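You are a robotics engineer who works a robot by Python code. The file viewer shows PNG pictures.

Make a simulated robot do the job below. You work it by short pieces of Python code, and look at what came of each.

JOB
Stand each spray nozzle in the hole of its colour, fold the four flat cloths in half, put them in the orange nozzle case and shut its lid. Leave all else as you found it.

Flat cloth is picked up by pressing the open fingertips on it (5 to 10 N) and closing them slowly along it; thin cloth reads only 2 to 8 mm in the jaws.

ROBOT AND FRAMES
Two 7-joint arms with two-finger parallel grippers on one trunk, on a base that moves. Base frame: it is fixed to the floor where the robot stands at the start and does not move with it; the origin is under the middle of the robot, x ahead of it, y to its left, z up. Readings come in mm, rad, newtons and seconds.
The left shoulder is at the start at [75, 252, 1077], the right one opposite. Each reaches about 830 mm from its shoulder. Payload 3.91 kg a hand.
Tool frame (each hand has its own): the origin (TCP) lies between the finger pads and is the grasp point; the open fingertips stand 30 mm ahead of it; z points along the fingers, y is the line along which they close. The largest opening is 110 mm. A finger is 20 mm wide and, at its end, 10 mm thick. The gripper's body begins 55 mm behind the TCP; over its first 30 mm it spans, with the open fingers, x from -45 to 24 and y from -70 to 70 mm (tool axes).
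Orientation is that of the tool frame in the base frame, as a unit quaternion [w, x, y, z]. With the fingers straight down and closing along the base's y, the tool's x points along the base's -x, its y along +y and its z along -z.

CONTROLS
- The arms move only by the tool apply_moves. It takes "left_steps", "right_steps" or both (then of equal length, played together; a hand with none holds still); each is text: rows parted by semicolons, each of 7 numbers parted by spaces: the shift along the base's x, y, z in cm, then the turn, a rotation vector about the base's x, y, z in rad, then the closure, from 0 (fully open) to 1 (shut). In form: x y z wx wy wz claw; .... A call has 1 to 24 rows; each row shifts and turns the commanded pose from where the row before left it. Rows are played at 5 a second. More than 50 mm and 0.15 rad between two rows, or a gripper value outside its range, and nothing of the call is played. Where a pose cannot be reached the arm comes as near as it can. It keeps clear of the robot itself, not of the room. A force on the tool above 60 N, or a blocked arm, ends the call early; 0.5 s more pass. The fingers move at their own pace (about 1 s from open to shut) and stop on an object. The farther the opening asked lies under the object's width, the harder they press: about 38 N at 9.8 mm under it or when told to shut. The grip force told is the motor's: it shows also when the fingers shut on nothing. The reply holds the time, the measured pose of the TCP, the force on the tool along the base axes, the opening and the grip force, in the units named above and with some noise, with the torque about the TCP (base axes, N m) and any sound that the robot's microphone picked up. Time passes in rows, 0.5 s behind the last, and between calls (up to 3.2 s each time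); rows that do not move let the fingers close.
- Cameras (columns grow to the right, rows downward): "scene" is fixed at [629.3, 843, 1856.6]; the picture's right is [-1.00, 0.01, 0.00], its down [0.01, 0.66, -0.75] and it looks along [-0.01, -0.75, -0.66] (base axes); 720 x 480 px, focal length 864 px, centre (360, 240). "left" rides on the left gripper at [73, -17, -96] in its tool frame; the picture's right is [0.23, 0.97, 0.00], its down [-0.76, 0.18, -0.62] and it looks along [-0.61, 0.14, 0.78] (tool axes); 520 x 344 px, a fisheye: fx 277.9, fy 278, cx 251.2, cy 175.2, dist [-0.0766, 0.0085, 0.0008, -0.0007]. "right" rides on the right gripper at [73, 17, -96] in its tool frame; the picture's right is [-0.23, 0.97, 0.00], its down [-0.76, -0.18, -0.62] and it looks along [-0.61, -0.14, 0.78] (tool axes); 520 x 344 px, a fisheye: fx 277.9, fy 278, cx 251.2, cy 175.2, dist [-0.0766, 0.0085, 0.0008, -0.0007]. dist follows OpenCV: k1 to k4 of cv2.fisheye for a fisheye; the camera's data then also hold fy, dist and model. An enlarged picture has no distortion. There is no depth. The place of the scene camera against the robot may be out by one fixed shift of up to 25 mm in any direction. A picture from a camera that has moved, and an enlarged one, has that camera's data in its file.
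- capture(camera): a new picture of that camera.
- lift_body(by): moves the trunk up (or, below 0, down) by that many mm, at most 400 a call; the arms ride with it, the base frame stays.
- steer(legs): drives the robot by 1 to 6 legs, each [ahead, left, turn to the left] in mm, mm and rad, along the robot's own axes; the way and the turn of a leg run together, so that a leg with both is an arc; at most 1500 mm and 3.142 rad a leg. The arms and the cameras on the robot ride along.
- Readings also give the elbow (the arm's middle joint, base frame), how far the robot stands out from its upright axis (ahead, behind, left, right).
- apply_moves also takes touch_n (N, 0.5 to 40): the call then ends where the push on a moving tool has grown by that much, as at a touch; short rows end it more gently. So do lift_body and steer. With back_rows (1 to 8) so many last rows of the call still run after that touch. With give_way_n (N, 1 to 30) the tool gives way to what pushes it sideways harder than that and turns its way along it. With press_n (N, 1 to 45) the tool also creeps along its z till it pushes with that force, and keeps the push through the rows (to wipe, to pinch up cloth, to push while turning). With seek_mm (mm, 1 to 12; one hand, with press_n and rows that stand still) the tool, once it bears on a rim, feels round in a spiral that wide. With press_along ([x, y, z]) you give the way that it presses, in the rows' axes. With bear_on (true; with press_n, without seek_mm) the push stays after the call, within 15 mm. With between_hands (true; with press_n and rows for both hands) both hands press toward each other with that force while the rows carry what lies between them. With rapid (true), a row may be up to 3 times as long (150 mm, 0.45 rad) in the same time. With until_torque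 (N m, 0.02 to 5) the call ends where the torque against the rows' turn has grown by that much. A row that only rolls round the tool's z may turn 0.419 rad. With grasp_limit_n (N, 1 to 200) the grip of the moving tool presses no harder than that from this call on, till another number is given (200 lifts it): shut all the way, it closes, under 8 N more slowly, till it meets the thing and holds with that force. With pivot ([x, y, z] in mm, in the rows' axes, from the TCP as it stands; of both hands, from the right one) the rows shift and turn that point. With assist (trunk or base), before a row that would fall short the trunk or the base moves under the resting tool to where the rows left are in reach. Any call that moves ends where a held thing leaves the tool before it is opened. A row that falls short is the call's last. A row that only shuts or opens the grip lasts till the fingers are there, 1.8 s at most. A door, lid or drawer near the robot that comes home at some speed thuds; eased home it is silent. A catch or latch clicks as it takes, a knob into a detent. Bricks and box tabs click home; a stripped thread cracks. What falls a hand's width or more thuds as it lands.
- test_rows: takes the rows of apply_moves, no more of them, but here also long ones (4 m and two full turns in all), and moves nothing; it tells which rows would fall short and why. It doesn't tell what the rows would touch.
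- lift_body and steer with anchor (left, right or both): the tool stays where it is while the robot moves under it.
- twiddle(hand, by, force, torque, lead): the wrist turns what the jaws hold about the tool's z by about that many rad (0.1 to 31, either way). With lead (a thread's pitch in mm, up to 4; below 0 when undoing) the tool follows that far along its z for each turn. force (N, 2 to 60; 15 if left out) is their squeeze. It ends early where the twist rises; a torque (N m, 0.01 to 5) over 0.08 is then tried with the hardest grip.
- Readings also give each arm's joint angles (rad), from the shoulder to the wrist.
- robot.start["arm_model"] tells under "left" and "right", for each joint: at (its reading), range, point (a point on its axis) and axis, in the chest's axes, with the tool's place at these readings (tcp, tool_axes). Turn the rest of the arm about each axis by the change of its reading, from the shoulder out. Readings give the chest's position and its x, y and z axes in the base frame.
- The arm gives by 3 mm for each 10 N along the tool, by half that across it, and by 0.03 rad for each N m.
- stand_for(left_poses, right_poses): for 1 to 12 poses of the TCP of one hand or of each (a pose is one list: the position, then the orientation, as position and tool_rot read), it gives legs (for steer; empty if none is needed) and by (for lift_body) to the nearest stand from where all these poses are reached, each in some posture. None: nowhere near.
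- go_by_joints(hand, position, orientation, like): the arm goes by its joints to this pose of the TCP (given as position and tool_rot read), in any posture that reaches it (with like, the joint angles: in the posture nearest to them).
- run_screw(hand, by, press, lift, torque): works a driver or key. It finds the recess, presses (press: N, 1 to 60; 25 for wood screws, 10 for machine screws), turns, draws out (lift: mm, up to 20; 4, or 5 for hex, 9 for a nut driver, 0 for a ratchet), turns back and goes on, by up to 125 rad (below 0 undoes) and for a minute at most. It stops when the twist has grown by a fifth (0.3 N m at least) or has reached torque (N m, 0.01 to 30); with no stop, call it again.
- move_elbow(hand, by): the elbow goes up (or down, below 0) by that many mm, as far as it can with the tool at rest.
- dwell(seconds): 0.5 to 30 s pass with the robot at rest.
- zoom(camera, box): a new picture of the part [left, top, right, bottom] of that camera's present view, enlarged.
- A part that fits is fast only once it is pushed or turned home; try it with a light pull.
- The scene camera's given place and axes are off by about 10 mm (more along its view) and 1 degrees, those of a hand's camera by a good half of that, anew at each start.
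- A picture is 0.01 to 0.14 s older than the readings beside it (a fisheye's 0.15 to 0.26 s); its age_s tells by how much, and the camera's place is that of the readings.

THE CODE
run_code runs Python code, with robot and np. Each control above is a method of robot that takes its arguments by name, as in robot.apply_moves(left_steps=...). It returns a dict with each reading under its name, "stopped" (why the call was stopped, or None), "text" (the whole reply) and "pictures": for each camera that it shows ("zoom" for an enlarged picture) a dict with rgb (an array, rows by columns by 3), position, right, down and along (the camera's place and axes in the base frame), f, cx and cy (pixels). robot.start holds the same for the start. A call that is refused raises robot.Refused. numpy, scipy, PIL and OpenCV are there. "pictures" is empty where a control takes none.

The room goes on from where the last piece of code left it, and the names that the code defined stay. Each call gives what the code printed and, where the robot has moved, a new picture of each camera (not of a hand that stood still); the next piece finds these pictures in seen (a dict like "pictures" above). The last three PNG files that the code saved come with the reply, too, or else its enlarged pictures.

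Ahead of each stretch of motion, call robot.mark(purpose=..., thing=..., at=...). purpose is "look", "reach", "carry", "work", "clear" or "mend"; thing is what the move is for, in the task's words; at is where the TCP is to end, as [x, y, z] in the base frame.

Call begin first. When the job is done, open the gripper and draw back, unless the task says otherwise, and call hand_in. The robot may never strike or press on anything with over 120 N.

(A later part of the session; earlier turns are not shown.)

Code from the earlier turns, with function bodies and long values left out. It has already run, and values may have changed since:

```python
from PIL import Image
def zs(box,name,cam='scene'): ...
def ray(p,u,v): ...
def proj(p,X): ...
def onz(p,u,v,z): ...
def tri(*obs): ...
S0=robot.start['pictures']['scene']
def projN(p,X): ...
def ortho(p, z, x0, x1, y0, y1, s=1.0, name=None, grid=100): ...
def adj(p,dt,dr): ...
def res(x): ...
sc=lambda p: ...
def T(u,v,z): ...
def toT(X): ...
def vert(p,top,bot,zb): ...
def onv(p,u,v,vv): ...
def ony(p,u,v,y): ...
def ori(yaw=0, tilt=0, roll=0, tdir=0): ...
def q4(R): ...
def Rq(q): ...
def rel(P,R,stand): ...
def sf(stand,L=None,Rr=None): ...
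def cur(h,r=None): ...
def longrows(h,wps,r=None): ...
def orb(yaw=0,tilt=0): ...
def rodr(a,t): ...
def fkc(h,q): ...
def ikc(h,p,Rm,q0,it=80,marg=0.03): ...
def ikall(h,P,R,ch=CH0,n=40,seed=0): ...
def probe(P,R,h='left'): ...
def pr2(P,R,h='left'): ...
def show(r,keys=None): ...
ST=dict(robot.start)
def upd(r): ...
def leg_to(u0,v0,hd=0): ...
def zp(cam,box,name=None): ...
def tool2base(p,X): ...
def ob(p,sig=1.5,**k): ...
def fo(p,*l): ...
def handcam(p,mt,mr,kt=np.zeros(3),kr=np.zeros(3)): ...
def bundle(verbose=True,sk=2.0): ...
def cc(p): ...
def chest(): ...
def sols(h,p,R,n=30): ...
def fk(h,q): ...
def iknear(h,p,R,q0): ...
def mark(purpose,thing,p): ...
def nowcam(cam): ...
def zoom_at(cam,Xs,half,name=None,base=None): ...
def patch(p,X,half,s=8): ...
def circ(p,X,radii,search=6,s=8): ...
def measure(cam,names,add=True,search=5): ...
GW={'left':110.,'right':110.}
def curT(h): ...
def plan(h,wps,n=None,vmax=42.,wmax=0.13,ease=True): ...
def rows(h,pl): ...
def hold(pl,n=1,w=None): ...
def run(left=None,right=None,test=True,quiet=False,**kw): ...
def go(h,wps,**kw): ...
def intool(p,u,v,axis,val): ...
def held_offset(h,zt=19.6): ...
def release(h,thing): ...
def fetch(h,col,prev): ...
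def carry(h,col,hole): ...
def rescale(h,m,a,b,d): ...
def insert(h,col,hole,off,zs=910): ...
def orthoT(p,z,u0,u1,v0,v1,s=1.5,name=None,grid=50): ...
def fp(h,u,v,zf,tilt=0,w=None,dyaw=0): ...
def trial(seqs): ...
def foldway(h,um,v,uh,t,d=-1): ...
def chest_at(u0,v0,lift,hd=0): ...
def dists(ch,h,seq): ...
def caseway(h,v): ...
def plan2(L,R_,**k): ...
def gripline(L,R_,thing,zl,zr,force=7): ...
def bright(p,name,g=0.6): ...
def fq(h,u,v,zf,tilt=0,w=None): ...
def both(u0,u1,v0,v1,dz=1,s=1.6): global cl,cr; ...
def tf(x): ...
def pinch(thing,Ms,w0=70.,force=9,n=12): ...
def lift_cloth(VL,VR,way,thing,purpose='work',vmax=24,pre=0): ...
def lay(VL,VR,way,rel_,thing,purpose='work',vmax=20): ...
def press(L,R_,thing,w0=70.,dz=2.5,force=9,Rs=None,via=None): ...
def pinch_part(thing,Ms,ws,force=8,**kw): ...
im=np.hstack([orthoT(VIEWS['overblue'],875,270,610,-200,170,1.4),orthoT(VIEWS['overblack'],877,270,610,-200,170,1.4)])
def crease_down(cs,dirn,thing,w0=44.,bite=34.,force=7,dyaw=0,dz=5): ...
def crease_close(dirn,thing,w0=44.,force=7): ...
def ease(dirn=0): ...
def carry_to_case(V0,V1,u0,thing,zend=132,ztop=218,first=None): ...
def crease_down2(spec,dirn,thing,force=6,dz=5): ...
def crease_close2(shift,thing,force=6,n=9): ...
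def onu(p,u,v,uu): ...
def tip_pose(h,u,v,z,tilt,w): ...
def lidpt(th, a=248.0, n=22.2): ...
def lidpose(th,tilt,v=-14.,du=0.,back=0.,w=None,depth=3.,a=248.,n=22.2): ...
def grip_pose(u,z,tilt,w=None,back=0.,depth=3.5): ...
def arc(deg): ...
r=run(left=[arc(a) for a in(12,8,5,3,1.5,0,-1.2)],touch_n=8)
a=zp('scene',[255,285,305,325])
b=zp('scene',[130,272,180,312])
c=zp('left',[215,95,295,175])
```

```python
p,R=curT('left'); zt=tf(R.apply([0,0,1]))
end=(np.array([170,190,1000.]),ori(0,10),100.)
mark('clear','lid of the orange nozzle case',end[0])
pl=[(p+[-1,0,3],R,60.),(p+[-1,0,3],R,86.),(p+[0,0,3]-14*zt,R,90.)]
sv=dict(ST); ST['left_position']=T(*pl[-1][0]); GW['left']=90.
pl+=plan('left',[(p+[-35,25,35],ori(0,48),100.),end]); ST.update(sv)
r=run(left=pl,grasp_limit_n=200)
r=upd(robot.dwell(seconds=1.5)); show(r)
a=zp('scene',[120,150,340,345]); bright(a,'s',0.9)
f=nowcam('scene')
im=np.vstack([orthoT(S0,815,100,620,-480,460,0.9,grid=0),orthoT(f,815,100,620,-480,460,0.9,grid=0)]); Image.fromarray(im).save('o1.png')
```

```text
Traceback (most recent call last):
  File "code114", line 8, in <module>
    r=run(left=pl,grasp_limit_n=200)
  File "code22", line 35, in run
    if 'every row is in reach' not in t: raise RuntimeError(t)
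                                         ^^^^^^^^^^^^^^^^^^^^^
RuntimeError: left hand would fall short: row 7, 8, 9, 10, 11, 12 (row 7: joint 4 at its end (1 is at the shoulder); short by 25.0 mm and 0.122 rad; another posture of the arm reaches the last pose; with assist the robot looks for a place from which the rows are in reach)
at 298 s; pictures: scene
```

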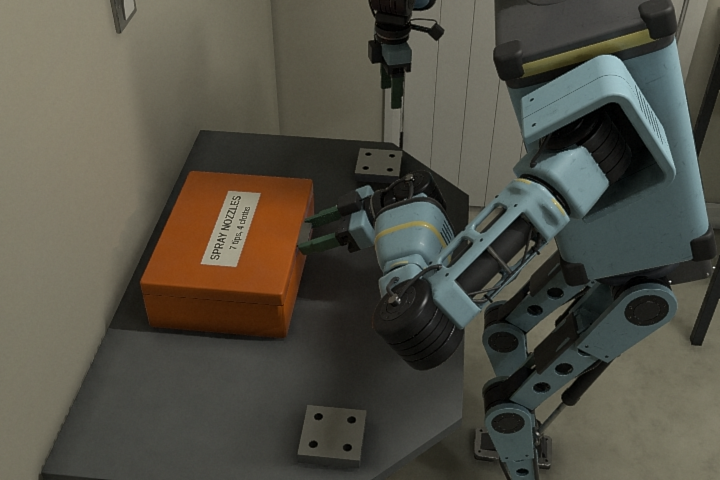

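```python
GW['left']=60.
p,R=curT('left'); zt=tf(R.apply([0,0,1]))
end=(np.array([205,200,1000.]),ori(0,0),100.)
mark('clear','lid of the orange nozzle case',end[0])
pl=[(p+[-1,0,3],R,60.),(p+[-1,0,3],R,86.),(p+[0,0,3]-14*zt,R,90.)]
sv=dict(ST); ST['left_position']=T(*pl[-1][0]); GW['left']=90.
pl+=plan('left',[(p+[-18,25,45],ori(0,35),100.),end]); ST.update(sv)
r=run(left=pl,grasp_limit_n=200)
r=upd(robot.dwell(seconds=1.5)); show(r)
a=zp('scene',[120,150,340,345]); bright(a,'s',0.9)
f=nowcam('scene')
im=np.vstack([orthoT(S0,815,100,620,-480,460,0.9,grid=0),orthoT(f,815,100,620,-480,460,0.9,grid=0)]); Image.fromarray(im).save('o1.png')
```

```text
left [206.3 198.9 997.6] err [ 1.3 -1.1 -2.4] F [ 0.1  0.  -0.2] w 98.8 gf 0.2 q [ 1.52  1.28 -1.07  2.14  1.52 -1.72  0.83]
t 301.1 None ["left joints allow a turn about the tool's z of: [3.84, -2.094]"]
left T [206.4 198.8 997.4] F [0.1, -0.1, -0.3] M [0.02, 0.02, 0.01] w 98.8 gf 0.1 q [1.524, 1.279, -1.075, 2.142, 1.522, -1.716, 0.827]
right T [ 170.7 -399.9  979.7] F [-0.7, -0.1, 0.1] M [0.01, -0.08, -0.01] w 68.8 gf 0.0 q [1.723, 1.044, -1.368, 2.351, 1.491, -1.656, 0.948]
t 302.6 stopped None base [199.0, -378.2, -0.135] chest [230.9, -382.2, 1191.1]
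at 303 s; pictures: scene, left, s.png, o1.png
```

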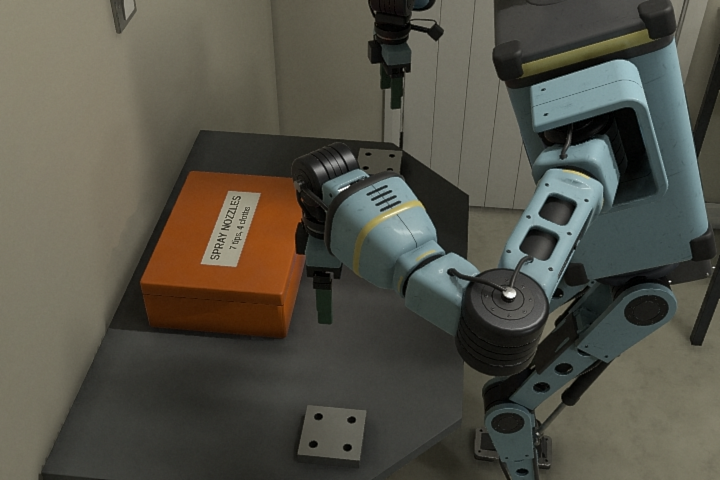

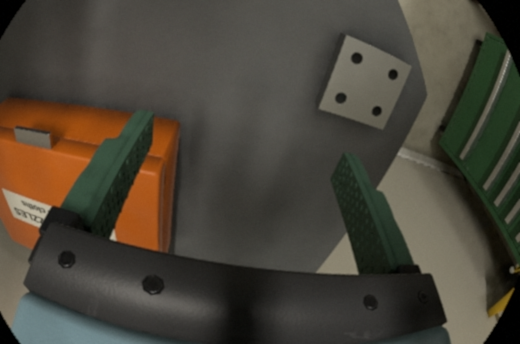

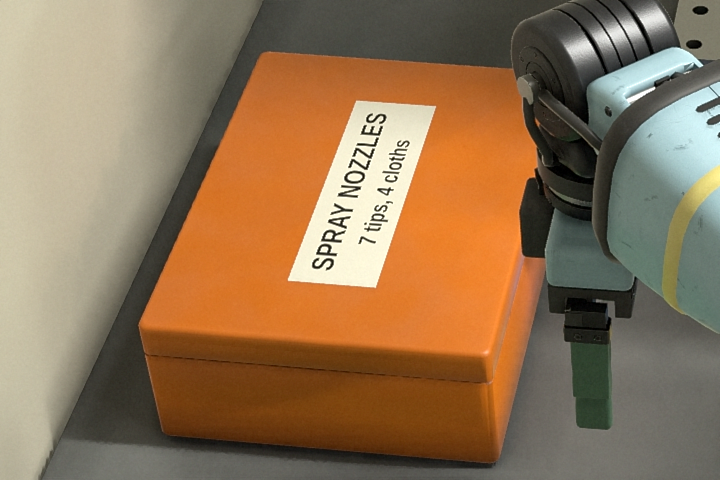

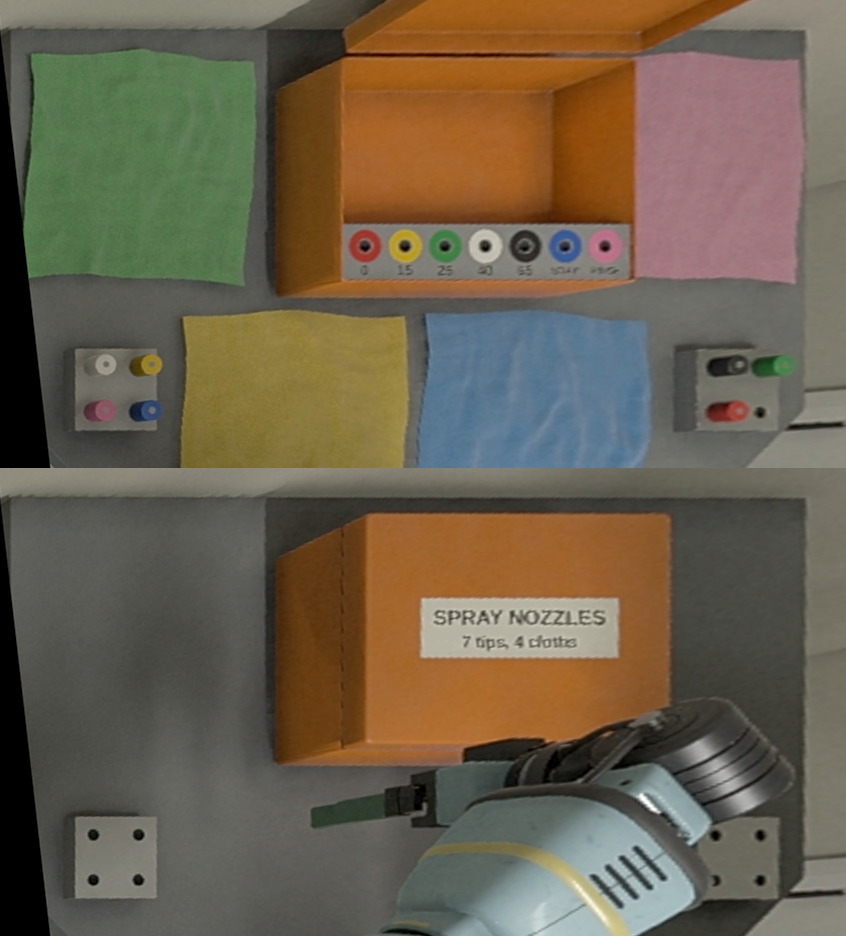

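Request:
hand_in()

```text
Handed in.
```

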